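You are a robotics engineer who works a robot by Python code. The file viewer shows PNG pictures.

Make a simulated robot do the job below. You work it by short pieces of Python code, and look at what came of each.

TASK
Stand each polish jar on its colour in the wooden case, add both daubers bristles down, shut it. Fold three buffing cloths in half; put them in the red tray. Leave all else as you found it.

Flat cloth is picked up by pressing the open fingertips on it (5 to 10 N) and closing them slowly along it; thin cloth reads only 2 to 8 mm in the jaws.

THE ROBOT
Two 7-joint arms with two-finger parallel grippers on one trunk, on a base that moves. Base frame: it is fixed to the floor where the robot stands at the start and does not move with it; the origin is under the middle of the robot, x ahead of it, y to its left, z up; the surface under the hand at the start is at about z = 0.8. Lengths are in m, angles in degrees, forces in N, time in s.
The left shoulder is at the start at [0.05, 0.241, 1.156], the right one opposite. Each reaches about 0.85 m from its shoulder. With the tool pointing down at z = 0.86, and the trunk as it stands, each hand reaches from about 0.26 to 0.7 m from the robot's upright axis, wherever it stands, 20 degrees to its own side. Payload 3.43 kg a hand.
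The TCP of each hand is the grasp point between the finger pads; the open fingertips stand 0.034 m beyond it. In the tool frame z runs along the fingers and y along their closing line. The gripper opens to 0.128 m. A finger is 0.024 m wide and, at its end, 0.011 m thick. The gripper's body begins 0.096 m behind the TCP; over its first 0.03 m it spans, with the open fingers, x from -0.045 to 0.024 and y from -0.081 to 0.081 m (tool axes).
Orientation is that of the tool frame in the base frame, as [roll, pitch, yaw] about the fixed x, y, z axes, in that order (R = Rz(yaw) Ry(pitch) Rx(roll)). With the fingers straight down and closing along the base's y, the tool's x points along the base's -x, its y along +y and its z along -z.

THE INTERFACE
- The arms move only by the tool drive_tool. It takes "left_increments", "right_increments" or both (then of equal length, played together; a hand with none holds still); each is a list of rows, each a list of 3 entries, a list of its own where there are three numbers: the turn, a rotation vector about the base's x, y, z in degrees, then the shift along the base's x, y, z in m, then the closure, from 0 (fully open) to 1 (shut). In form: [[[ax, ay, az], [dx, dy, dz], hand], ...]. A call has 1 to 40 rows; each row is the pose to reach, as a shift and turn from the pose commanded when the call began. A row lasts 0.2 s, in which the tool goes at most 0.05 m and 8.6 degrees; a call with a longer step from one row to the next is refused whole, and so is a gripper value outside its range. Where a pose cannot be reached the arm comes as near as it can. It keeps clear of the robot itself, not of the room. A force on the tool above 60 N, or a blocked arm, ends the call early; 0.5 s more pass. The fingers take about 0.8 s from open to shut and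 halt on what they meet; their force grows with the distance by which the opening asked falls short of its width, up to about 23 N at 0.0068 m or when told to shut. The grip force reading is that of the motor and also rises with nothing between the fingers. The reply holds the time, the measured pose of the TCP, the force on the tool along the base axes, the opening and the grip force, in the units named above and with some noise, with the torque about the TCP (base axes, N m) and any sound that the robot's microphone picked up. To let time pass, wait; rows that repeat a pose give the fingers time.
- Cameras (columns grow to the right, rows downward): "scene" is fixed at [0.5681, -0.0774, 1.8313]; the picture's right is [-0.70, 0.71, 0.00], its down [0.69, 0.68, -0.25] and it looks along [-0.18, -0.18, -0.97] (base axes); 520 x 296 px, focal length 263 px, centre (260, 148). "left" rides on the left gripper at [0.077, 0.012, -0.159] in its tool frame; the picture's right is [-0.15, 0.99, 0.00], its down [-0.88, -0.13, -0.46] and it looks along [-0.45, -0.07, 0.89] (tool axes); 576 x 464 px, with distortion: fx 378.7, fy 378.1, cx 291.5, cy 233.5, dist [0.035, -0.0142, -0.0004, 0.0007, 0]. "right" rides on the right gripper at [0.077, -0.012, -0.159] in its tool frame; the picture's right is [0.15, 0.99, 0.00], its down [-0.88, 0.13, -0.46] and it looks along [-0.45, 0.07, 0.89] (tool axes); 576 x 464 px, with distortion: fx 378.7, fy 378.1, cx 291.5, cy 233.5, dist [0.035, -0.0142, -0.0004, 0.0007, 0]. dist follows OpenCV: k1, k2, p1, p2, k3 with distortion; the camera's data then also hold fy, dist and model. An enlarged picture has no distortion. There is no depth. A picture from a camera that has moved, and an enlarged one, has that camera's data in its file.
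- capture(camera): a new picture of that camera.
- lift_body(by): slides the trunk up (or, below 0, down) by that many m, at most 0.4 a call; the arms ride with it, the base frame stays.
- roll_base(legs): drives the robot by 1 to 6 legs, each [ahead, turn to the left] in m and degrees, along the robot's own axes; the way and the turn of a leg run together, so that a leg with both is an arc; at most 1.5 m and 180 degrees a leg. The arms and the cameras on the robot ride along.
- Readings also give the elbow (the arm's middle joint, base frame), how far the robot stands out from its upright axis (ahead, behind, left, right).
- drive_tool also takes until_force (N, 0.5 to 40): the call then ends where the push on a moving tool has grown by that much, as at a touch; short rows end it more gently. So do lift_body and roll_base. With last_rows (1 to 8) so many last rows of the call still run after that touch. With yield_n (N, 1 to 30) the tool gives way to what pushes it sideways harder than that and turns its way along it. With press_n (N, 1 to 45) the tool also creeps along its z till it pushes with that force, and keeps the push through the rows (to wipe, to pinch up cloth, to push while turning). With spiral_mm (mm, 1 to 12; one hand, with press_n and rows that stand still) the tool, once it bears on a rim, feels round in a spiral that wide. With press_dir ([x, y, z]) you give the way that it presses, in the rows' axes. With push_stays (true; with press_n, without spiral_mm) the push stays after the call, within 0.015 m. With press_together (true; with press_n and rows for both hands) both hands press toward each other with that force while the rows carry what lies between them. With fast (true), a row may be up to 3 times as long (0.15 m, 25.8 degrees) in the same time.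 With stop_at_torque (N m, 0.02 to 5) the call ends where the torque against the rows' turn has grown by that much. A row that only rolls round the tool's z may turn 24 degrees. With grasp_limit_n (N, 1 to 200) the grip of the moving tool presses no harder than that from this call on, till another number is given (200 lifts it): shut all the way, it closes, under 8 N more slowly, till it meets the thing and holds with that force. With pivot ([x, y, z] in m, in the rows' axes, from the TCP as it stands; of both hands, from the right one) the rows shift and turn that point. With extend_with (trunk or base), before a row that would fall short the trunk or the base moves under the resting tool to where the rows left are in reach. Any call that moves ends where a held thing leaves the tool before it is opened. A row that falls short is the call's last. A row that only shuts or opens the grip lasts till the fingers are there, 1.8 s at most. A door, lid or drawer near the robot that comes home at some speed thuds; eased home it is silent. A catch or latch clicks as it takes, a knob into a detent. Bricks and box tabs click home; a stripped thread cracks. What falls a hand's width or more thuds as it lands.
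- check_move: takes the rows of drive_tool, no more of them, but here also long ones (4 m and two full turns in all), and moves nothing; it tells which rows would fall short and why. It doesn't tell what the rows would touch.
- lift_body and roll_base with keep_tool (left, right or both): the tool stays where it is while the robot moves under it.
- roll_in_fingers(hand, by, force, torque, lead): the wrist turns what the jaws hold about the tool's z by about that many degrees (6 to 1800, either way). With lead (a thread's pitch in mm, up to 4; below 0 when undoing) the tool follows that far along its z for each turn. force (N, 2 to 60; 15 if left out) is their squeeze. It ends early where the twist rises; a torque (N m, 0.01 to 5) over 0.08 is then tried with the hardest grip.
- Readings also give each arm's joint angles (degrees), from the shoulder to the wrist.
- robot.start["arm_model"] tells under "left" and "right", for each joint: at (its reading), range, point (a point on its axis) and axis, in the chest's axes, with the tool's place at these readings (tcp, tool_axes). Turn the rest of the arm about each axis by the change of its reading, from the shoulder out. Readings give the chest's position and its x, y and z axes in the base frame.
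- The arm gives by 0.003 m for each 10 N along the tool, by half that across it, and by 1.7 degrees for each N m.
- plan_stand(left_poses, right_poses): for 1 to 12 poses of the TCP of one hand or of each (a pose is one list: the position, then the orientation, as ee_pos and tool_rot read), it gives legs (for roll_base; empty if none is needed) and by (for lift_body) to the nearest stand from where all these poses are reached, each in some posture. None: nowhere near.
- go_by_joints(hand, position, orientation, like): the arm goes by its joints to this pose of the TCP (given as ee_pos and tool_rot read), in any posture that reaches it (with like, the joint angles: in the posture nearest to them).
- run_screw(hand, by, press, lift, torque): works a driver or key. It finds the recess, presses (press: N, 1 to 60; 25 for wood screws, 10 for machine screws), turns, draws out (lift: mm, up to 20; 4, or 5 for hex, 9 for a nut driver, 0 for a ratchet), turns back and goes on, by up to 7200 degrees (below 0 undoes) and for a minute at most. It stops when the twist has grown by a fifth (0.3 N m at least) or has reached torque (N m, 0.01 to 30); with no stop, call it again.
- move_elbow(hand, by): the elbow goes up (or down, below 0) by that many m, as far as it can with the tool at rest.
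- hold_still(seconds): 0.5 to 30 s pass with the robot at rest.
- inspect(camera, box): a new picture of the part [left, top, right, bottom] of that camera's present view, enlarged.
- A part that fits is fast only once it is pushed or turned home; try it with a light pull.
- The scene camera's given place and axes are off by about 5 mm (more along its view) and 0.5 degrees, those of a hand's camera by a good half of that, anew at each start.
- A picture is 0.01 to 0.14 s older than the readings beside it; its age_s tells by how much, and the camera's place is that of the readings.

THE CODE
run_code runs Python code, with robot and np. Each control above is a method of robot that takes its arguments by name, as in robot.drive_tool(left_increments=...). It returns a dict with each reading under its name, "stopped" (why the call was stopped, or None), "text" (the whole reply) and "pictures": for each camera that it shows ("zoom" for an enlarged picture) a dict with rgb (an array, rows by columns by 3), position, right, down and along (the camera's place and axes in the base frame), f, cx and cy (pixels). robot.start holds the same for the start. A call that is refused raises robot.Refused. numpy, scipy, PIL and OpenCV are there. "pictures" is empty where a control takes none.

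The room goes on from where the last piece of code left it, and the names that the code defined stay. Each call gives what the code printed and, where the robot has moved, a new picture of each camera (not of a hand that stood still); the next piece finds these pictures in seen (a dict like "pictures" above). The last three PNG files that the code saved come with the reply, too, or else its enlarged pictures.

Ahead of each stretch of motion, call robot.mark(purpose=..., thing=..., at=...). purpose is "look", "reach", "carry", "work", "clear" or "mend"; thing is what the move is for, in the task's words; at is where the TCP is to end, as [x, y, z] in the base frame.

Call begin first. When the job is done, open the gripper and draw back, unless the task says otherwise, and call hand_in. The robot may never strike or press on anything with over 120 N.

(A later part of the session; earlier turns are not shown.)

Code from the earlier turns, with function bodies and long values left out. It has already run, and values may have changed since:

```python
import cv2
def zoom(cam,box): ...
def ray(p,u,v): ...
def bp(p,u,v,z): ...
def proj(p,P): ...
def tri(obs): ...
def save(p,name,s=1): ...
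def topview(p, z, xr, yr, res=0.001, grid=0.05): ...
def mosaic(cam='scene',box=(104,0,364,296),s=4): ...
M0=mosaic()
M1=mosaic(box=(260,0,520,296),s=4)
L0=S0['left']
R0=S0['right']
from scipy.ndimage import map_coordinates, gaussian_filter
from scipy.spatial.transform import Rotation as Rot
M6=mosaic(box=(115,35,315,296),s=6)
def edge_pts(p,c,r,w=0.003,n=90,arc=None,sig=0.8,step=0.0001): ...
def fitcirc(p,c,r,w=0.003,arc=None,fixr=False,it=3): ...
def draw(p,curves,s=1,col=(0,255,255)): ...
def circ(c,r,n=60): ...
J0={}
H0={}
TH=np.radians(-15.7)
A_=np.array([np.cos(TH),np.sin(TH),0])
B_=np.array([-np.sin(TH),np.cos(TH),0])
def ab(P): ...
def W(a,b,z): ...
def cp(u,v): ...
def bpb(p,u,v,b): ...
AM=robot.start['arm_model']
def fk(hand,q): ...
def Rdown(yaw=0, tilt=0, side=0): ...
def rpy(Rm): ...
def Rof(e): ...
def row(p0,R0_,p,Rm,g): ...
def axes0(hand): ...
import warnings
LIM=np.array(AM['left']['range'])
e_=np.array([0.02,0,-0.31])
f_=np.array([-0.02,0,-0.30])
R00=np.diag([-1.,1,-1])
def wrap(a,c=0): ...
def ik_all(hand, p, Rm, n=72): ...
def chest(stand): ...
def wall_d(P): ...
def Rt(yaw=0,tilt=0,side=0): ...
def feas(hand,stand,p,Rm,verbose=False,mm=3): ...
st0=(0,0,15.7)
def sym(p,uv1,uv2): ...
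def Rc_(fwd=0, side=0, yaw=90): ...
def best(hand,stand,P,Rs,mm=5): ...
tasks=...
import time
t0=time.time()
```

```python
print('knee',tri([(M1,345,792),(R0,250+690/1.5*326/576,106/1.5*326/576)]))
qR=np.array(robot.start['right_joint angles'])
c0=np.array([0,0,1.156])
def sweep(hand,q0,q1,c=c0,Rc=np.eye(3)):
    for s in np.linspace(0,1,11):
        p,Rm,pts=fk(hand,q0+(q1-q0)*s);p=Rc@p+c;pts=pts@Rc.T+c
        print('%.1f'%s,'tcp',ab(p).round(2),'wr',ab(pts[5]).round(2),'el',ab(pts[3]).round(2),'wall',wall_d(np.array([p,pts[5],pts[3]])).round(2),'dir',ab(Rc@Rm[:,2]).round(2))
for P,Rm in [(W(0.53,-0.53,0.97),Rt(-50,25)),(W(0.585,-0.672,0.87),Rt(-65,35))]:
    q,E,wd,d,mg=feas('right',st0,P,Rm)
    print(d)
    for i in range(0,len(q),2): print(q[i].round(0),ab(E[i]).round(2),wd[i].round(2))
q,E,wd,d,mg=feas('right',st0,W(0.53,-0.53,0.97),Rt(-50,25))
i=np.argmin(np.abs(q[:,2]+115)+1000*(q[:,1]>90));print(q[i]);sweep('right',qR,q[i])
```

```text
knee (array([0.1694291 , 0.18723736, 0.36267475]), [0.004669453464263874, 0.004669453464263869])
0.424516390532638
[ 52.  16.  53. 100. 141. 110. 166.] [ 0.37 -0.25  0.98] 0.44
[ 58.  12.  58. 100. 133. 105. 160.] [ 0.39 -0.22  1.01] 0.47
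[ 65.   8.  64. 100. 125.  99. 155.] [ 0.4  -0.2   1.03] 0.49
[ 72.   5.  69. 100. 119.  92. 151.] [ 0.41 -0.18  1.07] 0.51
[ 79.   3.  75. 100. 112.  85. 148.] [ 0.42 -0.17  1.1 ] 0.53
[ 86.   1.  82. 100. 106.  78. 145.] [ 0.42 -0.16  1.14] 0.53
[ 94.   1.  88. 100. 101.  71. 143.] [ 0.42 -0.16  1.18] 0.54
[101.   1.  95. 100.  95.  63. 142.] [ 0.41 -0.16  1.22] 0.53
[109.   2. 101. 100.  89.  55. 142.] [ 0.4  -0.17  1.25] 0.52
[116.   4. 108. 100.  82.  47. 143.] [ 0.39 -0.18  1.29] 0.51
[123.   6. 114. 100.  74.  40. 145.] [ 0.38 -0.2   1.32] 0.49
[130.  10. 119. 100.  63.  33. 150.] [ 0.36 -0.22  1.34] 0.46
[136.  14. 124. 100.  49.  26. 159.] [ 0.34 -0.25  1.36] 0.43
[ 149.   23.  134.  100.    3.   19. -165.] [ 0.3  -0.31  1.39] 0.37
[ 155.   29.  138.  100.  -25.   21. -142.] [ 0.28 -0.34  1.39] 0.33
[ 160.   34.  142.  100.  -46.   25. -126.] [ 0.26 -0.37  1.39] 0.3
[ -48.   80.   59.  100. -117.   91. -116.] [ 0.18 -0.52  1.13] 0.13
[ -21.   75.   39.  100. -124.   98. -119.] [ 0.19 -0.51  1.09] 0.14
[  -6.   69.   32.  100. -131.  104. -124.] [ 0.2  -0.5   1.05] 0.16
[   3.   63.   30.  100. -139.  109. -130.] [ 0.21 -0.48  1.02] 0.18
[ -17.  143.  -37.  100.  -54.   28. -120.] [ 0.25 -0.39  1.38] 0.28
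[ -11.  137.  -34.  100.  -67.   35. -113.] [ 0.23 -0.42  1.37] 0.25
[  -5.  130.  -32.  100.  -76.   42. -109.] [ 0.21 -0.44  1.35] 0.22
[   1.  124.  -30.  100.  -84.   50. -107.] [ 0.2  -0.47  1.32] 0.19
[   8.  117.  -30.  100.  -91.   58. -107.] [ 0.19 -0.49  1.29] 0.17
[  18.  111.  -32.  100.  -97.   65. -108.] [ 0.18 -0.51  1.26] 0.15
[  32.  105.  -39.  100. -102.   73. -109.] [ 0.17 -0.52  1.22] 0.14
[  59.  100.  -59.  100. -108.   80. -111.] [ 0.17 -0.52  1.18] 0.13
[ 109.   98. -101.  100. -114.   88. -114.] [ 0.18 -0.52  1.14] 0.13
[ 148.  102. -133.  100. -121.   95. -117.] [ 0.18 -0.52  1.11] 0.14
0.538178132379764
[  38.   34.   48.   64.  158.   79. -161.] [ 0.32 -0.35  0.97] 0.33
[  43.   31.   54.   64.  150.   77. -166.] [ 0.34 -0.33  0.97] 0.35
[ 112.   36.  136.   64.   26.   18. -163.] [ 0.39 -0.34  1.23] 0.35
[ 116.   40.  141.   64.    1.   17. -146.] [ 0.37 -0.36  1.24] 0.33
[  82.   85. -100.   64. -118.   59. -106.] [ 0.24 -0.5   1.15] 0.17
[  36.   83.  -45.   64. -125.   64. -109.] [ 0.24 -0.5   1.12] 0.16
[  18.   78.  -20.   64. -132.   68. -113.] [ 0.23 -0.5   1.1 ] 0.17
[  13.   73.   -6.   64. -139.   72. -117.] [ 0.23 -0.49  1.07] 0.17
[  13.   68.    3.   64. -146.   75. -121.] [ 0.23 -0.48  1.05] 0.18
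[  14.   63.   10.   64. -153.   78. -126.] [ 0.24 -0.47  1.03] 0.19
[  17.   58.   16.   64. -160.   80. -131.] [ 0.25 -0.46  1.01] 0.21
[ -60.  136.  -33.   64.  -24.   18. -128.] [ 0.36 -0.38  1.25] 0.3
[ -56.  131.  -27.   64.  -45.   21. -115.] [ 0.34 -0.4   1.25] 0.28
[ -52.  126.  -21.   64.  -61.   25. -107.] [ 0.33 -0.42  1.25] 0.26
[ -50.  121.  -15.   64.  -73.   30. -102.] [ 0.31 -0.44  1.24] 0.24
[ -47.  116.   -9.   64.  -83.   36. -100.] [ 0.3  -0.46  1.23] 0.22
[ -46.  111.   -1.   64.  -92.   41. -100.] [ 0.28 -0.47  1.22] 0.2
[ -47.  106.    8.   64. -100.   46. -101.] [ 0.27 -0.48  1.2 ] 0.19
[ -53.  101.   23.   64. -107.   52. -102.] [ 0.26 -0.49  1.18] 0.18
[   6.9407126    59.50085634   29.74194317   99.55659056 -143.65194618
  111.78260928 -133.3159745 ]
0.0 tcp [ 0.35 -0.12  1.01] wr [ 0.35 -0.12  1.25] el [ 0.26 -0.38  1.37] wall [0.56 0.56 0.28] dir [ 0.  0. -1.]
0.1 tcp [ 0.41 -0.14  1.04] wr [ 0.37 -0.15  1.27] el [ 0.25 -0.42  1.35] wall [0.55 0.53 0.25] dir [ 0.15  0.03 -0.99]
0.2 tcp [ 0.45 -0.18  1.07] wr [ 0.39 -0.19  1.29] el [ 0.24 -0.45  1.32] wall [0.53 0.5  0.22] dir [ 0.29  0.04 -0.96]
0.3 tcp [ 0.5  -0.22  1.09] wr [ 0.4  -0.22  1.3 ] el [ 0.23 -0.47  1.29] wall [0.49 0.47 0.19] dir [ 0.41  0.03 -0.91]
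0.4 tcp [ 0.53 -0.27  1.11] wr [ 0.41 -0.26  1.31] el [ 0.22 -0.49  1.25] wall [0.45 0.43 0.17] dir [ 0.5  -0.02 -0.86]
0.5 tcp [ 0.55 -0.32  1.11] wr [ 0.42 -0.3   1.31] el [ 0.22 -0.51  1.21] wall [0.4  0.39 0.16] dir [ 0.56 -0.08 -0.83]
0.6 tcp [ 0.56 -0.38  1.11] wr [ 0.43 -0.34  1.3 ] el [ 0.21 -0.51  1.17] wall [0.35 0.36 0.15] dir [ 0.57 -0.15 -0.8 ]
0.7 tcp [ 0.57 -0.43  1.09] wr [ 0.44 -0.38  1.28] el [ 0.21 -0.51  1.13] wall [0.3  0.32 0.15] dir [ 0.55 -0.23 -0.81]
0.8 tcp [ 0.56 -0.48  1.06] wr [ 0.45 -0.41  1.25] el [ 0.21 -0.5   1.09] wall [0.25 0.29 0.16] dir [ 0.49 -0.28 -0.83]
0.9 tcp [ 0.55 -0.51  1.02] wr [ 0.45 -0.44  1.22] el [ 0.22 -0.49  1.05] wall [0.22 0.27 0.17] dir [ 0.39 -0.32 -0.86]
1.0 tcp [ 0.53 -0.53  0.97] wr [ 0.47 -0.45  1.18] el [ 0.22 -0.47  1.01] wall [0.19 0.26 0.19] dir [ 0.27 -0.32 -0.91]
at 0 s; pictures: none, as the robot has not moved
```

```python
from scipy.spatial.transform import Slerp
from scipy.ndimage import gaussian_filter1d
ST=dict(robot.start)
GR={'left':0.0,'right':0.0}
def upd(r):
    for k,v in r.items():
        if k not in('pictures','text'): ST[k]=v
    return r
def cur(h): return np.array(ST[h+'_ee_pos'],float),Rof(ST[h+'_tool_rot'])
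def G(w): return float(np.clip(1-w/0.128,0,1))
def dense(h,wps,v,w,blend):
    p,Rm=cur(h);pts=[(p,Rm,GR[h])]
    for wp in wps:
        q=pts[-1];pts.append((q[0] if wp[0] is None else np.array(wp[0],float),q[1] if wp[1] is None else wp[1],q[2] if wp[2] is None else wp[2],wp[3] if len(wp)>3 else v))
    T=[0]
    for a,b in zip(pts[:-1],pts[1:]):
        T.append(T[-1]+max(np.linalg.norm(b[0]-a[0])/b[3],np.degrees(Rot.from_matrix(b[1]@a[1].T).magnitude())/w,abs(b[2]-a[2])*0.8,0.05))
    return pts,np.array(T)
def mkrows(spec,v=0.2,w=36,blend=0.13):
    D={h:dense(h,wps,v,w,blend) for h,wps in spec.items()}
    n=max(len(d[1]) for d in D.values())
    if all(len(d[1])==n for d in D.values()):
        Tm=np.concatenate([[0],np.cumsum(np.max([np.diff(d[1]) for d in D.values()],0))]);D={h:(d[0],Tm) for h,d in D.items()}
    Tt=max(d[1][-1] for d in D.values());pad=blend*1.2
    N=max(1,int(np.ceil((Tt+2*pad)/0.2)));out={}
    for h,(pts,T) in D.items():
        T=T*(N*0.2-2*pad)/T[-1]+pad
        t=np.arange(-1,N*0.2+1+1e-9,0.01);tc=np.clip(t,T[0],T[-1])
        P=np.stack([np.interp(tc,T,[q[0][k] for q in pts]) for k in range(3)],-1)
        Q=Slerp(T,Rot.from_matrix([q[1] for q in pts]))(tc).as_quat()
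        for i in range(1,len(Q)):
            if Q[i]@Q[i-1]<0:Q[i]*=-1
        g=np.interp(tc,T,[q[2] for q in pts])
        if blend>0:
            P=gaussian_filter1d(P,blend*100,axis=0,mode='nearest');Q=gaussian_filter1d(Q,blend*100,axis=0,mode='nearest')
        rows=[]
        for i in range(1,N+1):
            j=100+20*i
            if i==N: rows.append(row(pts[0][0],pts[0][1],pts[-1][0],pts[-1][1],pts[-1][2]))
            else: rows.append(row(pts[0][0],pts[0][1],P[j],Rot.from_quat(Q[j]).as_matrix(),g[j]))
        out[h+'_increments']=rows
    return out
def show(hs=('left','right')):
    print('t',ST['t'],'stopped',ST.get('stopped'),'base',ST['robot x, y, heading'],'chest z',ST['chest position'][2])
    for h in hs:
        p,Rm=cur(h);E=np.array(ST[h+'_elbow'])
        print(' ',h,'ab',ab(p).round(4),'rot',ST[h+'_tool_rot'],'F',ST[h+'_wrist_force'],'w',ST[h+'_grip_width'],ST[h+'_grip_force'],'q',ST[h+'_joint angles'],'elb',ab(E).round(2),'wall %.2f'%wall_d(E)[0])
def chk(spec,**k):
    r=robot.check_move(**mkrows(spec,**k));print('check:',r['text']);return r
def mv(spec,v=0.2,w=36,blend=0.13,hold=0,quiet=False,**kw):
    rows=mkrows(spec,v,w,blend)
    for k in rows: rows[k]+= [rows[k][-1]]*hold
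    r=upd(robot.drive_tool(**rows,**kw))
    for h in spec: GR[h]=rows[h+'_increments'][-1][2]
    if not quiet: show(tuple(spec))
    extra=[l for l in r['text'].split('\n') if not any(l.startswith(s) for s in('t:','left_','right_','trunk travel','robot x','stands out','chest'))]
    if extra: print('  >>',extra)
    return r
VIEWS=[]
def grab(cam,tag=''):
    p=robot.capture(camera=cam)['pictures'][cam];p=dict(p);p['cam']=cam;p['tag']=tag
    if cam!='scene': p['tcp'],p['Rt']=cur(cam)
    VIEWS.append(p);return p
grab('left','start');grab('right','start')
def cstand():
    c=np.array(ST['chest position']);Rc=np.array(ST['chest axes']).T
    return c,Rc
def posts(h,P,Rm,step=2):
    c,Rc=cstand();q,E,mg,d=ik_all(h,Rc.T@(P-c),Rc.T@Rm);Ew=E@Rc.T+c
    ok=np.where((mg>3)&(q[:,5]>0)&(q[:,1]<90))[0];print('d',round(d,3))
    for i in ok[::step]: print('  ',q[i].round(0),ab(Ew[i]).round(2),wall_d(Ew[i]).round(2))
Rd=Rt(-62,35);Pd=W(0.5915,-0.69,0.845)-0.022*Rd[:,2]
Pv=Pd-0.09*Rd[:,2]+np.array([0,0,0.015])
print(ab(Pv));posts('right',Pv,Rd,1)
# yellow: pick at the start stand, place from the working stand
for yaw in (-20,0,15,30):
    r=feas('left',st0,W(0.495,0.183,0.855),Rt(yaw,20));print(yaw,len(r[0]),r[0][len(r[0])//2].round(0) if len(r[0]) else None)
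st1=(0.135,-0.06,-24)
for k in H0:
    print(k,[ (round(feas('left',st1,H0[k]+[0,0,0.035],Rt(y,t))[3],3) if feas('left',st1,H0[k]+[0,0,0.035],Rt(y,t)) else None) for y,t in((0,20),(-15,20),(0,25),(-15,25),(-15,30))])
for k in J0:
    print('jar',k,[(y,len(feas('left',st1,J0[k]+[0,0,0.015],Rt(y,25))[0])) for y in (-60,-40,-20,0,20,40,60)],round(feas('left',st1,J0[k]+[0,0,0.015],Rt(0,25))[3],2))
```

```text
[ 0.56134088 -0.63327895  0.95174503]
d 0.485
   [  38.   33.   46.   83.  159.   96. -167.] [ 0.32 -0.35  0.97] [0.33]
   [ 68.  16.  72.  83. 123.  75. 168.] [ 0.41 -0.24  1.05] [0.45]
   [ 71.  15.  75.  83. 120.  72. 166.] [ 0.41 -0.24  1.07] [0.46]
   [ 75.  14.  78.  83. 116.  69. 164.] [ 0.41 -0.23  1.08] [0.46]
   [ 78.  13.  81.  83. 113.  66. 163.] [ 0.42 -0.23  1.1 ] [0.47]
   [ 81.  13.  84.  83. 110.  63. 161.] [ 0.42 -0.22  1.11] [0.47]
   [ 85.  13.  87.  83. 107.  60. 160.] [ 0.42 -0.22  1.13] [0.47]
   [ 88.  13.  90.  83. 104.  57. 159.] [ 0.42 -0.22  1.15] [0.47]
   [ 91.  13.  93.  83. 101.  54. 158.] [ 0.42 -0.22  1.16] [0.47]
   [ 95.  13.  96.  83.  97.  50. 157.] [ 0.42 -0.22  1.18] [0.47]
   [ 98.  13.  99.  83.  94.  47. 157.] [ 0.42 -0.23  1.19] [0.47]
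   [101.  14. 102.  83.  90.  44. 157.] [ 0.42 -0.23  1.21] [0.47]
   [104.  15. 105.  83.  87.  40. 157.] [ 0.42 -0.24  1.22] [0.46]
   [108.  16. 108.  83.  82.  37. 157.] [ 0.41 -0.24  1.24] [0.45]
   [111.  17. 111.  83.  78.  34. 158.] [ 0.41 -0.25  1.25] [0.45]
   [114.  18. 114.  83.  73.  30. 160.] [ 0.4  -0.26  1.27] [0.44]
   [117.  20. 117.  83.  67.  27. 162.] [ 0.4  -0.26  1.28] [0.43]
   [120.  21. 120.  83.  60.  24. 166.] [ 0.39 -0.27  1.29] [0.42]
   [ 132.   29.  130.   83.   16.   16. -163.] [ 0.36 -0.32  1.32] [0.37]
   [ 135.   31.  132.   83.    0.   15. -151.] [ 0.35 -0.33  1.33] [0.35]
   [ 138.   33.  135.   83.  -16.   16. -138.] [ 0.34 -0.34  1.33] [0.34]
   [ 140.   35.  137.   83.  -30.   17. -127.] [ 0.33 -0.36  1.34] [0.32]
   [ 143.   38.  139.   83.  -42.   19. -118.] [ 0.32 -0.37  1.34] [0.31]
   [ 146.   40.  141.   83.  -52.   21. -112.] [ 0.31 -0.38  1.34] [0.29]
   [ 148.   43.  143.   83.  -60.   24. -107.] [ 0.3  -0.39  1.33] [0.28]
   [ -49.   85.   50.   83. -126.   78. -110.] [ 0.2  -0.52  1.14] [0.14]
   [ -28.   83.   34.   83. -129.   81. -112.] [ 0.2  -0.52  1.12] [0.14]
   [ -17.   80.   27.   83. -133.   83. -115.] [ 0.2  -0.51  1.11] [0.14]
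   [ -10.   77.   24.   83. -136.   86. -117.] [ 0.2  -0.51  1.09] [0.15]
   [  -5.   74.   23.   83. -140.   88. -120.] [ 0.21 -0.5   1.08] [0.15]
   [  -1.   71.   23.   83. -143.   90. -122.] [ 0.21 -0.5   1.06] [0.16]
   [   3.   68.   23.   83. -147.   92. -125.] [ 0.21 -0.49  1.05] [0.17]
   [   6.   65.   24.   83. -151.   93. -128.] [ 0.22 -0.48  1.03] [0.18]
   [   9.   62.   25.   83. -155.   95. -131.] [ 0.23 -0.48  1.02] [0.19]
   [  12.   59.   26.   83. -159.   96. -134.] [ 0.23 -0.47  1.01] [0.2]
-20 22 [  82.   26.  -94.   94. -109.   66. -144.]
0 24 [  81.   23.  -93.   95. -116.   74. -120.]
15 24 [  84.   19.  -97.   93. -116.   77. -102.]
30 24 [  87.   15. -100.   90. -114.   80.  -87.]
black [np.float64(0.452), np.float64(0.442), np.float64(0.439), np.float64(0.426), np.float64(0.411)]
brown [np.float64(0.492), np.float64(0.48), np.float64(0.479), np.float64(0.464), np.float64(0.45)]
red [np.float64(0.535), np.float64(0.522), np.float64(0.524), np.float64(0.507), np.float64(0.494)]
blue [np.float64(0.582), np.float64(0.567), np.float64(0.571), np.float64(0.553), np.float64(0.54)]
green [np.float64(0.404), np.float64(0.393), np.float64(0.393), np.float64(0.377), np.float64(0.364)]
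grey [np.float64(0.448), np.float64(0.434), np.float64(0.437), np.float64(0.42), np.float64(0.407)]
white [np.float64(0.495), np.float64(0.481), np.float64(0.486), np.float64(0.467), np.float64(0.455)]
yellow [np.float64(0.545), np.float64(0.529), np.float64(0.537), np.float64(0.517), np.float64(0.505)]
d_back [None, None, None, np.float64(0.602), np.float64(0.589)]
d_front [np.float64(0.597), np.float64(0.581), np.float64(0.589), np.float64(0.568), np.float64(0.557)]
jar blue [(-60, 7), (-40, 21), (-20, 23), (0, 20), (20, 22), (40, 17), (60, 15)] 0.4
jar black [(-60, 16), (-40, 22), (-20, 24), (0, 20), (20, 15), (40, 12), (60, 12)] 0.32
jar red [(-60, 19), (-40, 24), (-20, 27), (0, 22), (20, 24), (40, 19), (60, 16)] 0.39
jar brown [(-60, 27), (-40, 28), (-20, 28), (0, 25), (20, 20), (40, 16), (60, 12)] 0.27
jar white [(-60, 48), (-40, 30), (-20, 33), (0, 33), (20, 25), (40, 23), (60, 18)] 0.35
jar grey [(-60, 53), (-40, 35), (-20, 37), (0, 39), (20, 29), (40, 21), (60, 20)] 0.29
jar green [(-60, 52), (-40, 38), (-20, 50), (0, 43), (20, 34), (40, 29), (60, 27)] 0.35
jar yellow [(-60, 0), (-40, 0), (-20, 0), (0, 0), (20, 0), (40, 0), (60, 0)] 0.16
at 0 s; pictures: none, as the robot has not moved
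```

```python
robot.mark(purpose='reach',thing='dauber',at=[float(x) for x in Pd])
r=upd(robot.go_by_joints(hand='right',position=[float(x) for x in Pv],orientation=[float(x) for x in rpy(Rd)],like=[3,68,23,83,-147,92,-125]))
show()
pR1=grab('right','d2 view')
Ry=Rt(0,25);Py=W(0.502,0.182,0.822)-0.034*Ry[:,2]+[0,0,0.005]
robot.mark(purpose='reach',thing='yellow polish jar',at=[float(x) for x in Py])
mv({'left':[(Py-0.06*Ry[:,2]+[0,0,0.02],Ry,G(0.075))]})
pL1=grab('left','yellow view')
```

```text
t 2.8 stopped None base [0.0002, 0.0022, -0.0] chest z 1.1562
  left ab [0.4017 0.1805 1.0078] rot [180.0, 0.0, -179.9] F [1.0, -1.3, -1.0] w 0.128 0.1 q [99.1, 23.6, -85.4, 97.3, -80.6, 97.0, -105.2] elb [0.23 0.43 1.2 ] wall 1.07
  right ab [ 0.5609 -0.6337  0.9518] rot [179.8, 35.0, 102.2] F [0.0, 2.0, 2.2] w 0.128 0.0 q [-0.8, 70.3, 23.3, 82.6, -144.0, 90.1, -122.7] elb [ 0.21 -0.5   1.06] wall 0.16
t 4.7 stopped None base [0.0002, 0.0022, -0.0] chest z 1.1562
  left ab [0.4618 0.1819 0.9319] rot [-179.8, 25.0, 164.3] F [-0.3, -1.1, 0.1] w 0.0743 0.0 q [91.7, 28.4, -93.8, 109.5, -112.7, 76.6, -111.3] elb [0.22 0.45 1.16] wall 1.09
  >> ["left joints allow a turn about the tool's z of: [60.0, -320.0]"]
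at 5 s; pictures: scene, right, left
```

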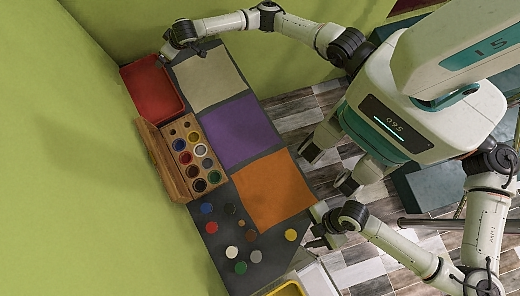

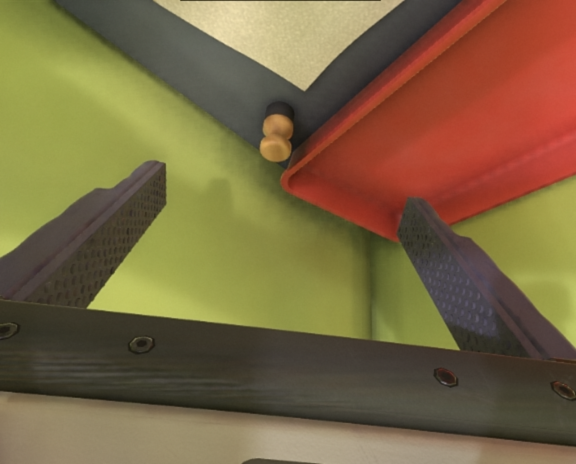

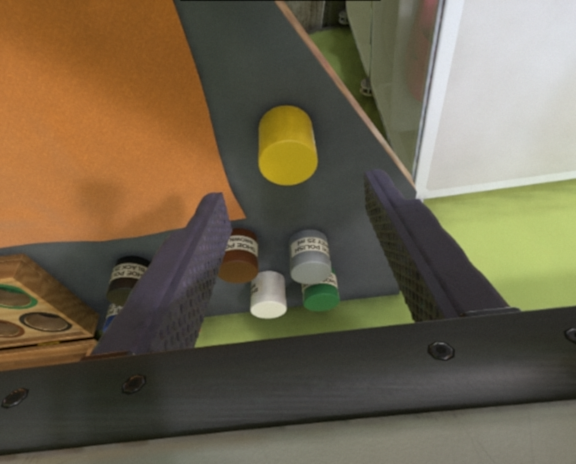

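```python
def zgrab(cam,P,size=120,tag=''):
    base=VIEWS[-1] if False else robot.capture(camera=cam)['pictures'][cam]
    H,Wd=base['rgb'].shape[:2];u,v=proj(base,P)[0];w=size;h=size*H/Wd
    x0=float(np.clip(u-w/2,0,Wd-w));y0=float(np.clip(v-h/2,0,H-h))
    p=dict(zoom(cam,[x0,y0,x0+w,y0+h]));p['cam']=cam;p['tag']=tag
    if cam!='scene': p['tcp'],p['Rt']=cur(cam)
    return p
zR1=zgrab('right',W(0.5915,-0.69,0.83),150,'d2');save(zR1,'a.png',1.7)
zL1=zgrab('left',W(0.5,0.182,0.82),130,'y');save(zL1,'b.png',1.7)
zL1b=zgrab('left',W(0.66,0.15,0.82),170,'far');save(zL1b,'c.png',1.7)
print({a:b for a,b in zR1.items() if a!='rgb'});print({a:b for a,b in pR1.items() if a!='rgb'})
```

```text
{'position': array([ 0.3235, -0.6136,  1.0387]), 'right': array([ 0.941 ,  0.3287, -0.081 ]), 'down': array([ 0.2234, -0.4232,  0.8781]), 'along': array([ 0.2544, -0.8443, -0.4716]), 'f': 1454.6, 'cx': 271.3, 'cy': 632.8, 'age_s': 0.045, 'cam': 'right', 'tag': 'd2', 'tcp': array([ 0.3688, -0.7616,  0.952 ]), 'Rt': array([[-0.17450428,  0.97683083,  0.12389429],
       [ 0.80034888,  0.21400816, -0.56003766],
       [-0.57357644,  0.00142969, -0.8191508 ]])}
{'position': array([ 0.3232, -0.6139,  1.0385]), 'right': array([ 0.9412,  0.3282, -0.0806]), 'down': array([ 0.2229, -0.4239,  0.8779]), 'along': array([ 0.2541, -0.8441, -0.4721]), 'f': 378.7, 'cx': 291.5, 'cy': 233.5, 'fy': 378.1, 'dist': array([ 0.035 , -0.0142, -0.0004,  0.0007,  0.    ]), 'model': 'radial', 'age_s': 0.024, 'cam': 'right', 'tag': 'd2 view', 'tcp': array([ 0.3685, -0.7618,  0.9518]), 'Rt': array([[-0.17310714,  0.97698683,  0.124622  ],
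       [ 0.80065223,  0.21328045, -0.55988165],
       [-0.57357644,  0.00285937, -0.81914705]])}
at 5 s; pictures: a.png, b.png, c.png
```

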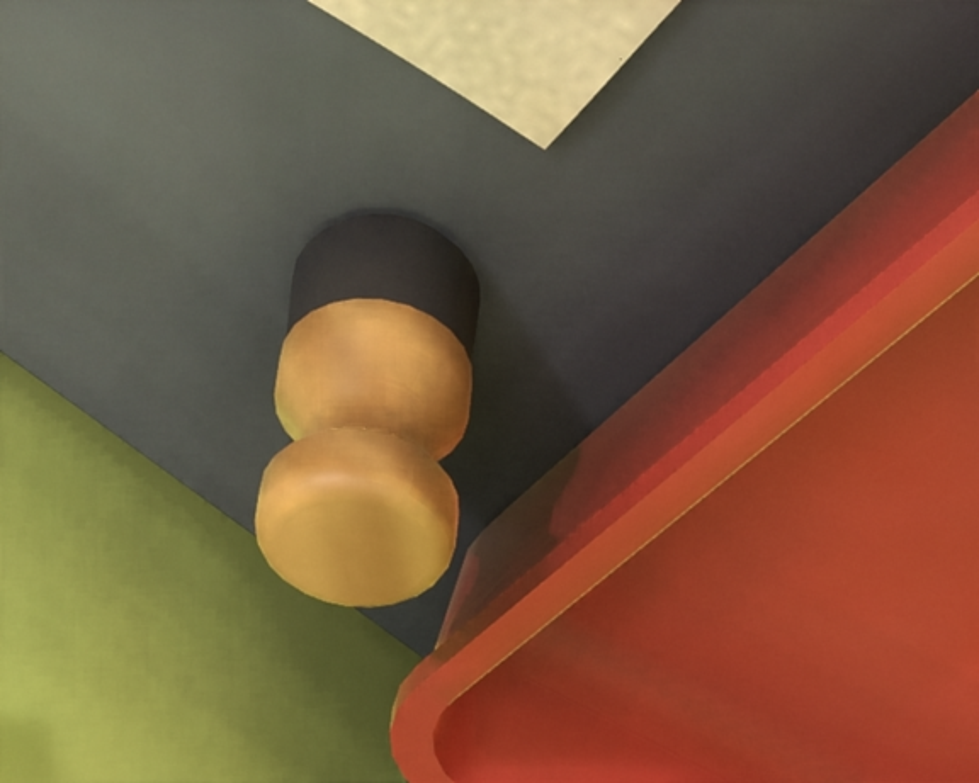

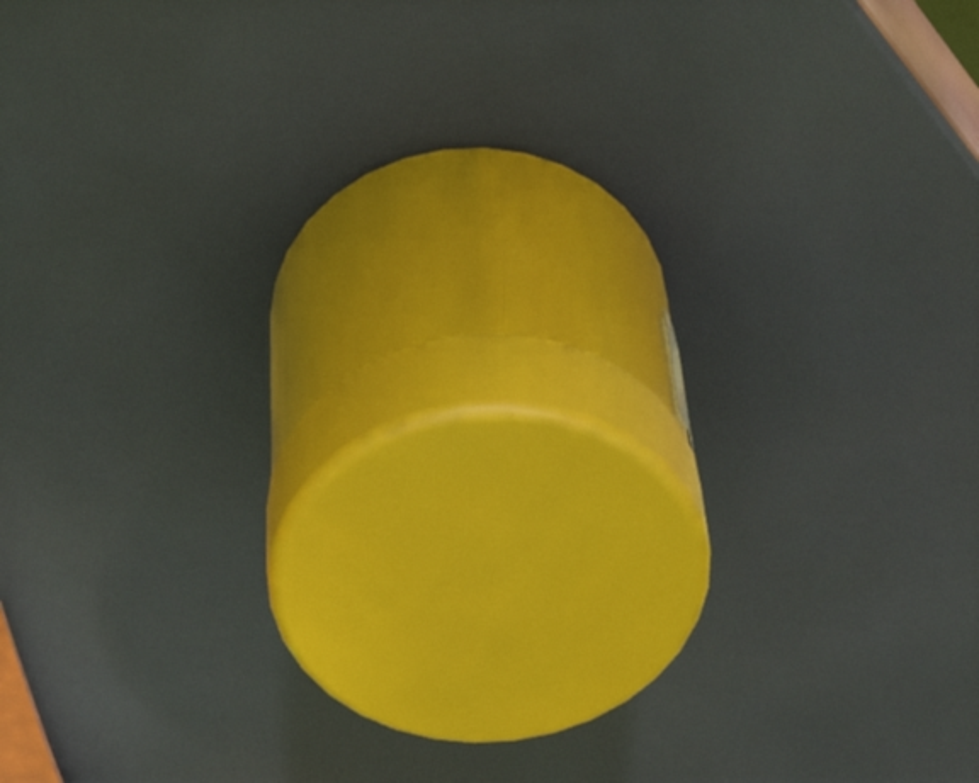

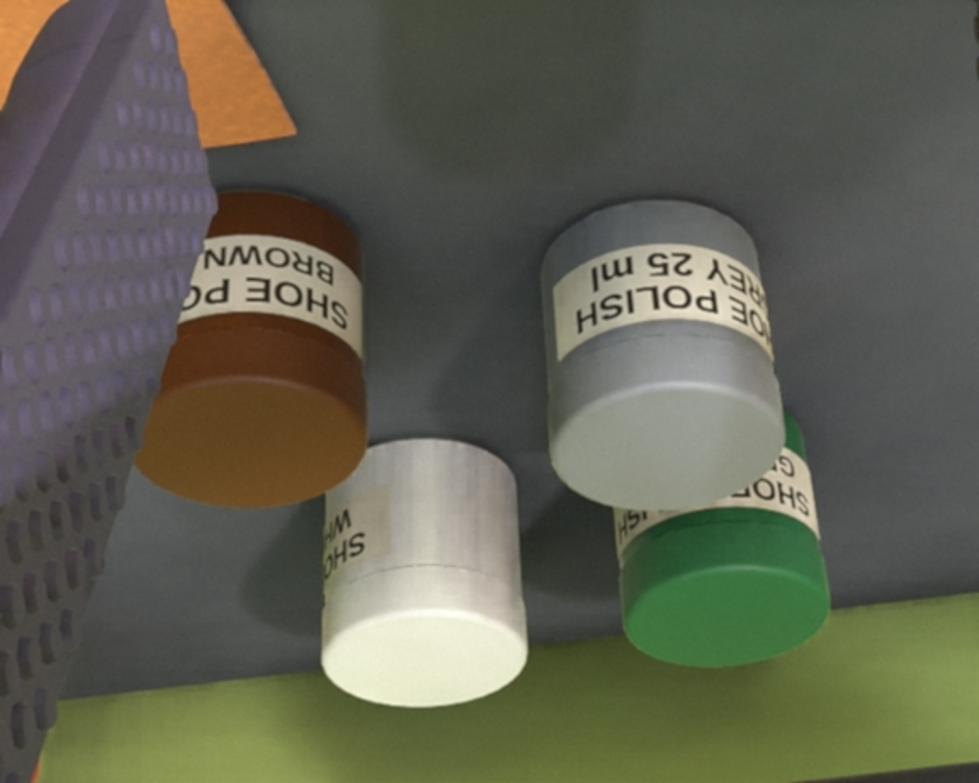

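```python
from scipy.spatial import ConvexHull
PAR={};SIG={}
def setp(k,v,s): PAR[k]=np.atleast_1d(np.array(v,float)).copy();SIG[k]=(PAR[k].copy(),np.broadcast_to(np.array(s,float),PAR[k].shape).copy())
setp('scene',[0]*6,[0.005,0.005,0.01]+[np.radians(0.5)]*3)
for c in('left','right'): setp(c,[0]*6,[0.003]*3+[np.radians(0.3)]*3)
setp('zt',0.8,0.02);setp('jar',[0.042,0.02,0.0205],[0.01,0.002,0.002])
setp('case',[*H0['green'][:2],TH,0.825,0.061,0.0642,0.028,0.0135],[0.03,0.03,0.05,0.02,0.003,0.003,0.002,0.002])
setp('daub',[0.055,0.012,0.012],[0.01,0.002,0.002])
for k in J0: setp('j_'+k,J0[k][:2]+[-0.002,-0.006],0.03)
setp('d_1',[0.6288,-0.113],0.03);setp('d_2',W(0.5915,-0.697,0)[:2],0.03)
WI=dict(green=(0,0),grey=(0,1),white=(0,2),yellow=(0,3),d_front=(0,4),black=(1,0),brown=(1,1),red=(1,2),blue=(1,3),d_back=(1,4))
setp('dofs',0.0,0.001)
def well(k,P=None):
    P=P or PAR;x,y,t,z,p,q,_,_=P['case'];i,j=WI[k];a=i*q;b=-j*p+(P['dofs'][0] if j==4 else 0)
    return np.array([x+a*np.cos(t)-b*np.sin(t),y+a*np.sin(t)+b*np.cos(t),z])
def rings(o,P):
    zt=P['zt'][0]
    if o.startswith('j_'):
        h,rb,rc=P['jar'];return P[o],np.array([[zt+0.0003,rb],[zt+h-0.011,rc],[zt+h-0.001,rc],[zt+h-0.0003,rc-0.0003],[zt+h,rc-0.001]])
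    if o.startswith('d_'):
        h,rb,rk=P['daub'];return P[o],np.array([[zt+0.0003,rb],[zt+0.014,rb],[zt+h-0.007,rk],[zt+h-0.003,rk-0.0004],[zt+h-0.0008,rk-0.0018],[zt+h,rk-0.004]])
    if o.startswith('w_'):
        c=well(o[2:],P);return c[:2],np.array([[c[2],P['case'][7 if o.startswith('w_d_') else 6]]])
def corr(p,P=None):
    P=P or PAR;d=P[p['cam']].copy()
    if 'vid' in p and p['vid'] in P: d=d+P[p['vid']]
    C=np.stack([p['right'],p['down'],p['along']],1);u,_,vt=np.linalg.svd(C);C=u@vt
    C2=C@Rot.from_rotvec(d[3:]).as_matrix()
    q=dict(p);q['position']=np.array(p['position'])+C@d[:3];q['right'],q['down'],q['along']=C2.T
    return q
def opts(o,ri,th,P):
    c,rg=rings(o,P);return np.stack([c[0]+rg[ri,1]*np.cos(th),c[1]+rg[ri,1]*np.sin(th),rg[ri,0]],-1)
def sil(q,o,n=64):
    c,rg=rings(o,PAR);th=np.tile(np.linspace(0,2*np.pi,n,endpoint=False),len(rg));ri=np.repeat(np.arange(len(rg)),n)
    uv=proj(q,opts(o,ri,th,PAR));hv=ConvexHull(uv).vertices
    t=proj(q,opts(o,ri[hv],th[hv]+0.01,PAR))-proj(q,opts(o,ri[hv],th[hv]-0.01,PAR));t/=np.linalg.norm(t,axis=1)[:,None]
    nn=np.stack([t[:,1],-t[:,0]],-1);nn*=np.sign(((uv[hv]-uv[hv].mean(0))*nn).sum(1))[:,None]
    return ri[hv],th[hv],uv[hv],nn
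def fingermask(p):
    return None
def measure(p,o,wmm=2.0,thr=2.0):
    q=corr(p);ri,th,uv,nn=sil(q,o)
    c,rg=rings(o,PAR);dist=(np.array([*c,rg[0,0]])-q['position'])@q['along'];ppm=q['f']/dist/1000
    if '_f' not in p: p['_f']=np.stack([gaussian_filter(p['rgb'][...,k].astype(np.float32),0.7) for k in range(3)],-1)
    img=p['_f'];w=max(wmm*ppm,1.5);s=np.arange(-w,w+1e-6,0.2)
    X=uv[:,None,:]+nn[:,None,:]*s[None,:,None]
    v=np.stack([map_coordinates(img[...,k],[X[...,1]-0.5,X[...,0]-0.5],order=1,mode='nearest') for k in range(3)],-1)
    g=gaussian_filter1d(np.linalg.norm(np.gradient(v,0.2,axis=1),axis=2),3,axis=1,mode='nearest')
    i=g.argmax(1);m=X[np.arange(len(i)),i]
    ok=(i>0)&(i<len(s)-1)&(g.max(1)>thr)&(m[:,0]>3)&(m[:,1]>3)&(m[:,0]<img.shape[1]-3)&(m[:,1]<img.shape[0]-3)
    return dict(p=p,o=o,ri=ri[ok],th=th[ok],uv=m[ok],nn=nn[ok],sig=np.hypot(0.3,0.15*ppm)*2.0,ppm=ppm)
OBS=[];PTS=[]   # OBS: (view, object); PTS: (view, name, u, v, sigma)
NV=[0]
def reg(p,like=None):
    if p['cam']!='scene' and 'vid' not in p:
        if like is not None: p['vid']=like['vid']
        else:
            NV[0]+=1;p['vid']='v%d'%NV[0];setp(p['vid'],[0]*6,[0.0004]*3+[np.radians(0.06)]*3)
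    return p
def ptpos(n,P):
    v=P[n];return v if len(v)==3 else np.array([v[0],v[1],P['zt'][0]+(0.0015 if n.startswith('c_') else 0)])
def solve(free=None,wmm=2.0,obs=None,pts=None,verbose=True,fs=1.0):
    obs=OBS if obs is None else obs;pts=PTS if pts is None else pts
    Ms=[measure(p,o,wmm) for p,o in obs];Ms=[m for m in Ms if len(m['ri'])]
    keys=list(PAR) if free is None else free
    sl={};i=0
    for k in keys: sl[k]=slice(i,i+len(PAR[k]));i+=len(PAR[k])
    x0=np.concatenate([PAR[k] for k in keys]);pm=np.concatenate([SIG[k][0] for k in keys]);ps=np.concatenate([SIG[k][1] for k in keys])
    def unpack(x):
        P=dict(PAR);P.update({k:x[sl[k]] for k in keys});return P
    def parts(P):
        cc={};out=[]
        def cq(p):
            if id(p) not in cc: cc[id(p)]=corr(p,P)
            return cc[id(p)]
        for m in Ms: out.append(((proj(cq(m['p']),opts(m['o'],m['ri'],m['th'],P))-m['uv'])*m['nn']).sum(1)/m['sig'])
        for p,n,u,v,s in pts: out.append((proj(cq(p),ptpos(n,P))[0]-[u,v])/s)
        return out
    x=x0.copy();ne=sum(len(m['ri']) for m in Ms)
    for it in range(6):
        r0=np.concatenate(parts(unpack(x)))
        Jm=np.stack([(np.concatenate(parts(unpack(x+np.eye(len(x))[j]*1e-6)))-r0)/1e-6 for j in range(len(x))],1) if it in(0,2) else Jm
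        for _ in range(1):
            dx=np.zeros(len(x))
            for _ in range(8):
                rr=r0+Jm@dx;wt=1/(1+(rr/fs)**2);wt[ne:]=1/(1+(rr[ne:]/3)**2)
                Hh=Jm.T@(Jm*wt[:,None])+np.diag(1/ps**2)
                dx=-np.linalg.solve(Hh,Jm.T@(wt*r0)+(x-pm)/ps**2)
        x+=dx
    P=unpack(x);PAR.update({k:P[k].copy() for k in keys});sd=np.sqrt(np.diag(np.linalg.inv(Hh)))
    SD={k:sd[sl[k]] for k in keys};R_=parts(PAR)
    if verbose:
        print(' '.join('%s/%s:%d,%.2f'%(m['p']['tag'],m['o'],len(r),np.median(np.abs(r))*m['sig']/m['ppm']) for m,r in zip(Ms,R_)))
        if pts: print(' '.join('%s/%s:%.1f'%(p['tag'],n,np.linalg.norm(r)*s) for (p,n,u,v,s),r in zip(pts,R_[len(Ms):])))
    return SD
def report(SD,keys):
    for k in keys:
        sc=np.array([1000]*3+[57.3]*3) if k in('scene','left','right') else 1
        print(k,(PAR[k]*sc).round(4),'+-',(SD[k]*sc).round(4) if k in SD else '')
def overlay(p,objs,s=1.7,extra=()):
    q=corr(p);im=cv2.resize(p['rgb'],None,fx=s,fy=s,interpolation=cv2.INTER_CUBIC)
    for o in objs:
        uv=sil(q,o)[2]*s-0.5;cv2.polylines(im,[np.round(uv*16).astype(np.int32)],True,(0,255,255),1,cv2.LINE_AA,4)
    for C in extra:
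        cv2.polylines(im,[np.round((proj(q,C)*s-0.5)*16).astype(np.int32)],False,(255,0,255),1,cv2.LINE_AA,4)
    return im
def corner(p,u,v,w=4):
    g=cv2.cvtColor(p['rgb'],cv2.COLOR_RGB2GRAY).astype(np.float32)
    c=cv2.cornerSubPix(g,np.array([[[u-0.5,v-0.5]]],np.float32),(w,w),(-1,-1),(3,50,0.01))[0,0]+0.5
    return (float(c[0]),float(c[1])) if np.hypot(c[0]-u,c[1]-v)<w*0.7 else (u,v)
for p,t in((M0,'M0'),(M6,'M6')): p['cam']='scene';p['tag']=t
pL0,pR0=VIEWS[0],VIEWS[1]
for p in(pL0,pR0,pL1,pR1): reg(p)
reg(zL1,pL1);reg(zL1b,pL1);reg(zR1,pR1)
def addpt(n,lst,z=None):
    if n not in PAR:
        p,u,v=lst[0][:3];setp(n,bp(corr(p),u,v,0.8)[:2] if z is None else bp(corr(p),u,v,z),0.1)
    for p,u,v,s in lst:
        PTS.append((p,n,u,v,s))
addpt('c_o3',[(M0,627,937,1.),(pL0,226,293.5,0.8),(pL1,246.5,219,0.8),(zL1b,297/1.7,134/1.7,1.2)])
addpt('c_o2',[(M0,728,587,1.),(pR0,297,122,0.8)])
addpt('c_p3',[(M0,711,568,1.),(pR0,271.5,114,0.8)])
addpt('c_o1',[(M0,506,703,1.),(pR0,209,313,0.8)])
addpt('c_p4',[(M0,492,682,1.),(pR0,188,307,0.8)])
addpt('c_o4',[(pL0,247,58,0.8),(pR0,508.5,220,0.8)])
addpt('c_g1',[(M0,270,270,1.),(zR1,546/1.7,150/1.7,1.2)])
addpt('t_FL',[(pL0,254.5,47,0.8),(pR0,516,214,0.8)])
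addpt('t_BR',[(M0,60,265,2.)])
setp('p_y',[0.535,0.04,0.842],0.1)
for p,u,v in((M0,747,939),(pL0,278,242),(zL1,489/1.7,572/1.7)): PTS.append((p,'p_y',u,v,3))
SD=solve(obs=[]);report(SD,['scene','left','right','zt','p_y'])
# start values of the objects from the corrected scene camera
q6=corr(M6)
for k in J0: PAR['j_'+k]=bp(q6,*proj(M6,J0[k])[0],PAR['p_y'][2])[:2]
PAR['jar'][0]=PAR['p_y'][2]-PAR['zt'][0]
save(overlay(pL1,['j_'+k for k in J0]+['w_green','w_black']),'a.png');save(overlay(zR1,['d_2']),'b.png')
```

```text
M0/c_o3:0.2 start/c_o3:0.3 yellow view/c_o3:0.9 far/c_o3:0.7 M0/c_o2:0.5 start/c_o2:0.3 M0/c_p3:0.8 start/c_p3:0.5 M0/c_o1:0.7 start/c_o1:0.6 M0/c_p4:0.1 start/c_p4:0.1 start/c_o4:0.3 start/c_o4:0.3 M0/c_g1:0.1 d2/c_g1:0.0 start/t_FL:0.5 start/t_FL:0.7 M0/t_BR:0.0 M0/p_y:0.8 start/p_y:1.2 y/p_y:0.1
scene [-1.3349 -2.1709 -1.6751  0.4139 -0.0765 -0.0402] +- [4.3923 4.4056 4.0677 0.2287 0.2352 0.2052]
left [-1.0144 -1.7896  0.433   0.1483 -0.0549 -0.055 ] +- [2.3353 2.2657 2.2655 0.2604 0.2598 0.267 ]
right [3.055  1.0972 0.5614 0.0575 0.3051 0.3005] +- [1.9585 2.1472 1.827  0.2548 0.2306 0.2051]
zt [0.8026] +- [0.0026]
p_y [0.5306 0.0373 0.8414] +- [0.0032 0.0026 0.0038]
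at 5 s; pictures: a.png, b.png
```

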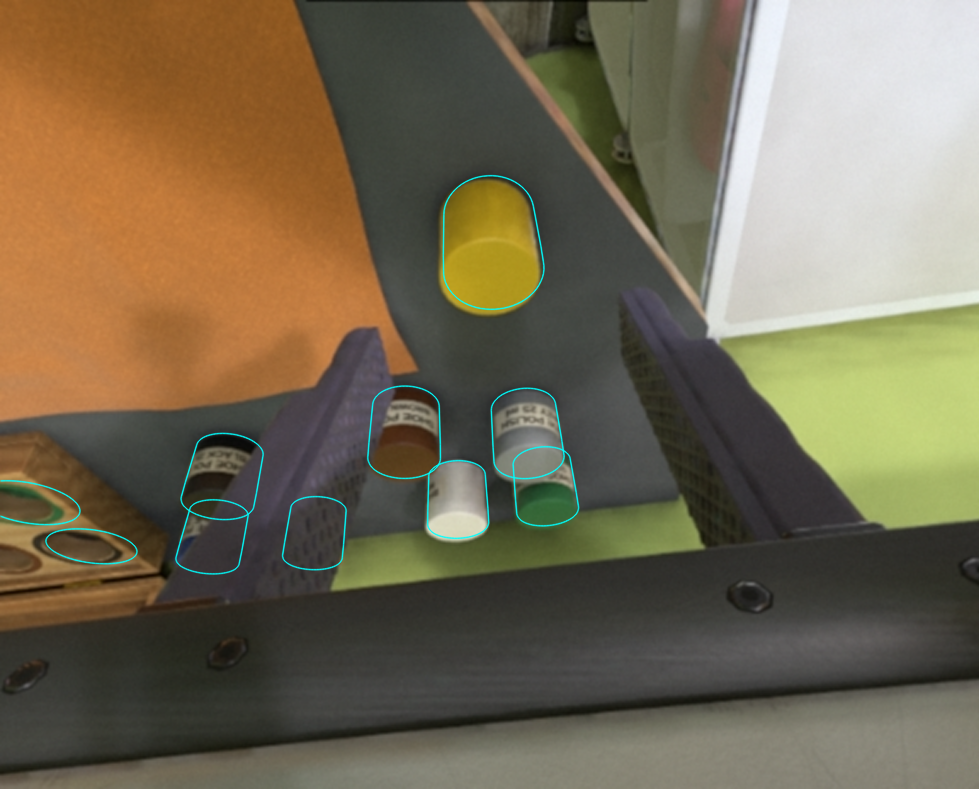

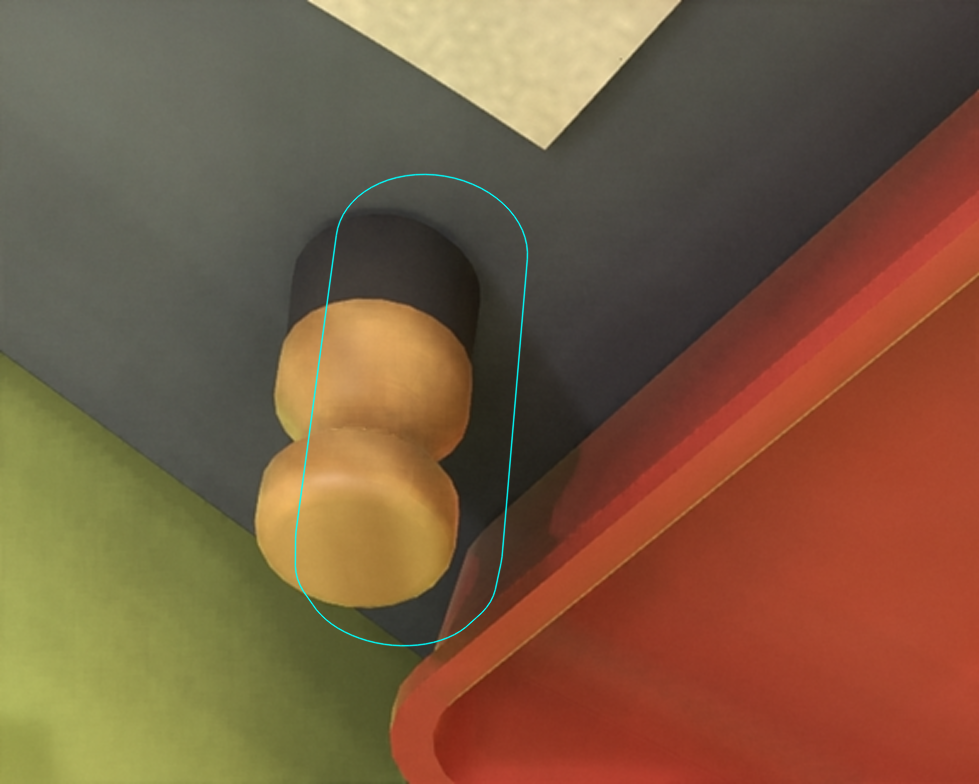

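```python
q6=corr(M6);qz=corr(zR1)
Pt,_=tri([(corr(M0),249,227),(qz,357/1.7,535/1.7)]);print(ab(Pt),_)
PAR['d_2']=Pt[:2].copy();PAR['daub']=np.array([Pt[2]-PAR['zt'][0],0.0115,0.011])
PAR['d_1']=bp(corr(M0),550,892,Pt[2])[:2]
g=bp(q6,*proj(M6,H0['green'])[0],0.825);y=bp(q6,*proj(M6,H0['d_front'])[0],0.825);d=g-y
PAR['case'][:3]=[g[0],g[1],np.arctan2(d[1],d[0])-np.pi/2]
zL1c=reg(zgrab('left',well('black')+[-0.03,0,0],120,'case'),pL1)
OBS+=[(M6,'j_'+k) for k in J0]+[(M6,'w_'+k) for k in WI]+[(M6,'d_1'),(M6,'d_2'),(zR1,'d_2'),(zL1,'j_yellow'),(pL0,'j_yellow'),(pL0,'j_brown'),(pL0,'d_1')]+[(zL1b,'j_'+k) for k in('brown','grey','white','green')]+[(zL1c,'w_black'),(zL1c,'w_green'),(pL1,'j_black')]
PTS[:]=[p for p in PTS if p[1]!='p_y']
for w in (4,2,1.2): SD=solve(wmm=w,verbose=w<1.5)
report(SD,['scene','left','right','zt','jar','daub','case','dofs','j_yellow','d_2'])
save(overlay(zL1,['j_yellow']),'a.png');save(overlay(zR1,['d_2']),'b.png');save(overlay(zL1c,['w_'+k for k in WI]),'c.png')
```

```text
[ 0.58970359 -0.70368882  0.84497944] [0.00032834656864011994, 0.00032834656863970073]
M6/j_blue:53,0.12 M6/j_black:45,0.13 M6/j_red:63,0.17 M6/j_brown:61,0.14 M6/j_white:68,0.09 M6/j_grey:68,0.11 M6/j_green:55,0.20 M6/j_yellow:68,0.06 M6/w_green:64,0.06 M6/w_grey:60,0.08 M6/w_white:64,0.10 M6/w_yellow:64,0.11 M6/w_d_front:64,0.10 M6/w_black:64,0.06 M6/w_brown:64,0.07 M6/w_red:64,0.03 M6/w_blue:64,0.02 M6/w_d_back:64,0.12 M6/d_1:66,0.07 M6/d_2:70,0.14 d2/d_2:70,0.18 y/j_yellow:70,0.04 start/j_yellow:70,0.10 start/j_brown:44,0.33 start/d_1:70,0.13 far/j_brown:65,0.18 far/j_grey:68,0.06 far/j_white:61,0.05 far/j_green:50,0.10 case/w_black:57,0.04 case/w_green:30,0.03 yellow view/j_black:45,0.30
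M0/c_o3:1.1 start/c_o3:0.6 yellow view/c_o3:0.8 far/c_o3:1.2 M0/c_o2:0.5 start/c_o2:0.3 M0/c_p3:1.3 start/c_p3:0.7 M0/c_o1:0.9 start/c_o1:0.8 M0/c_p4:0.3 start/c_p4:0.3 start/c_o4:0.1 start/c_o4:0.1 M0/c_g1:0.7 d2/c_g1:0.2 start/t_FL:0.7 start/t_FL:1.0 M0/t_BR:0.0
scene [-2.9513 -3.1156  1.3579  0.3705 -0.011   0.0139] +- [1.8868 2.0107 2.946  0.0888 0.0793 0.1084]
left [ 0.3929 -1.8749 -0.4122  0.1907 -0.247  -0.1194] +- [1.8472 1.4315 1.4198 0.0645 0.1022 0.0921]
right [2.5979 0.5235 0.4155 0.0347 0.3508 0.2585] +- [1.6737 1.5639 1.469  0.2066 0.1992 0.1476]
zt [0.8024] +- [0.0017]
jar [0.0405 0.0199 0.0205] +- [0.0002 0.0001 0.0001]
daub [0.045  0.0117 0.0121] +- [0.0003 0.0001 0.0001]
case [ 0.5821 -0.3134 -0.2734  0.8258  0.0611  0.0641  0.0279  0.0135] +- [0.0013 0.0016 0.0019 0.0017 0.0002 0.0002 0.0001 0.0001]
dofs [0.0003] +- [0.0001]
j_yellow [0.5306 0.0375] +- [0.0013 0.002 ]
d_2 [ 0.3768 -0.838 ] +- [0.0014 0.0017]
at 5 s; pictures: a.png, b.png, c.png
```

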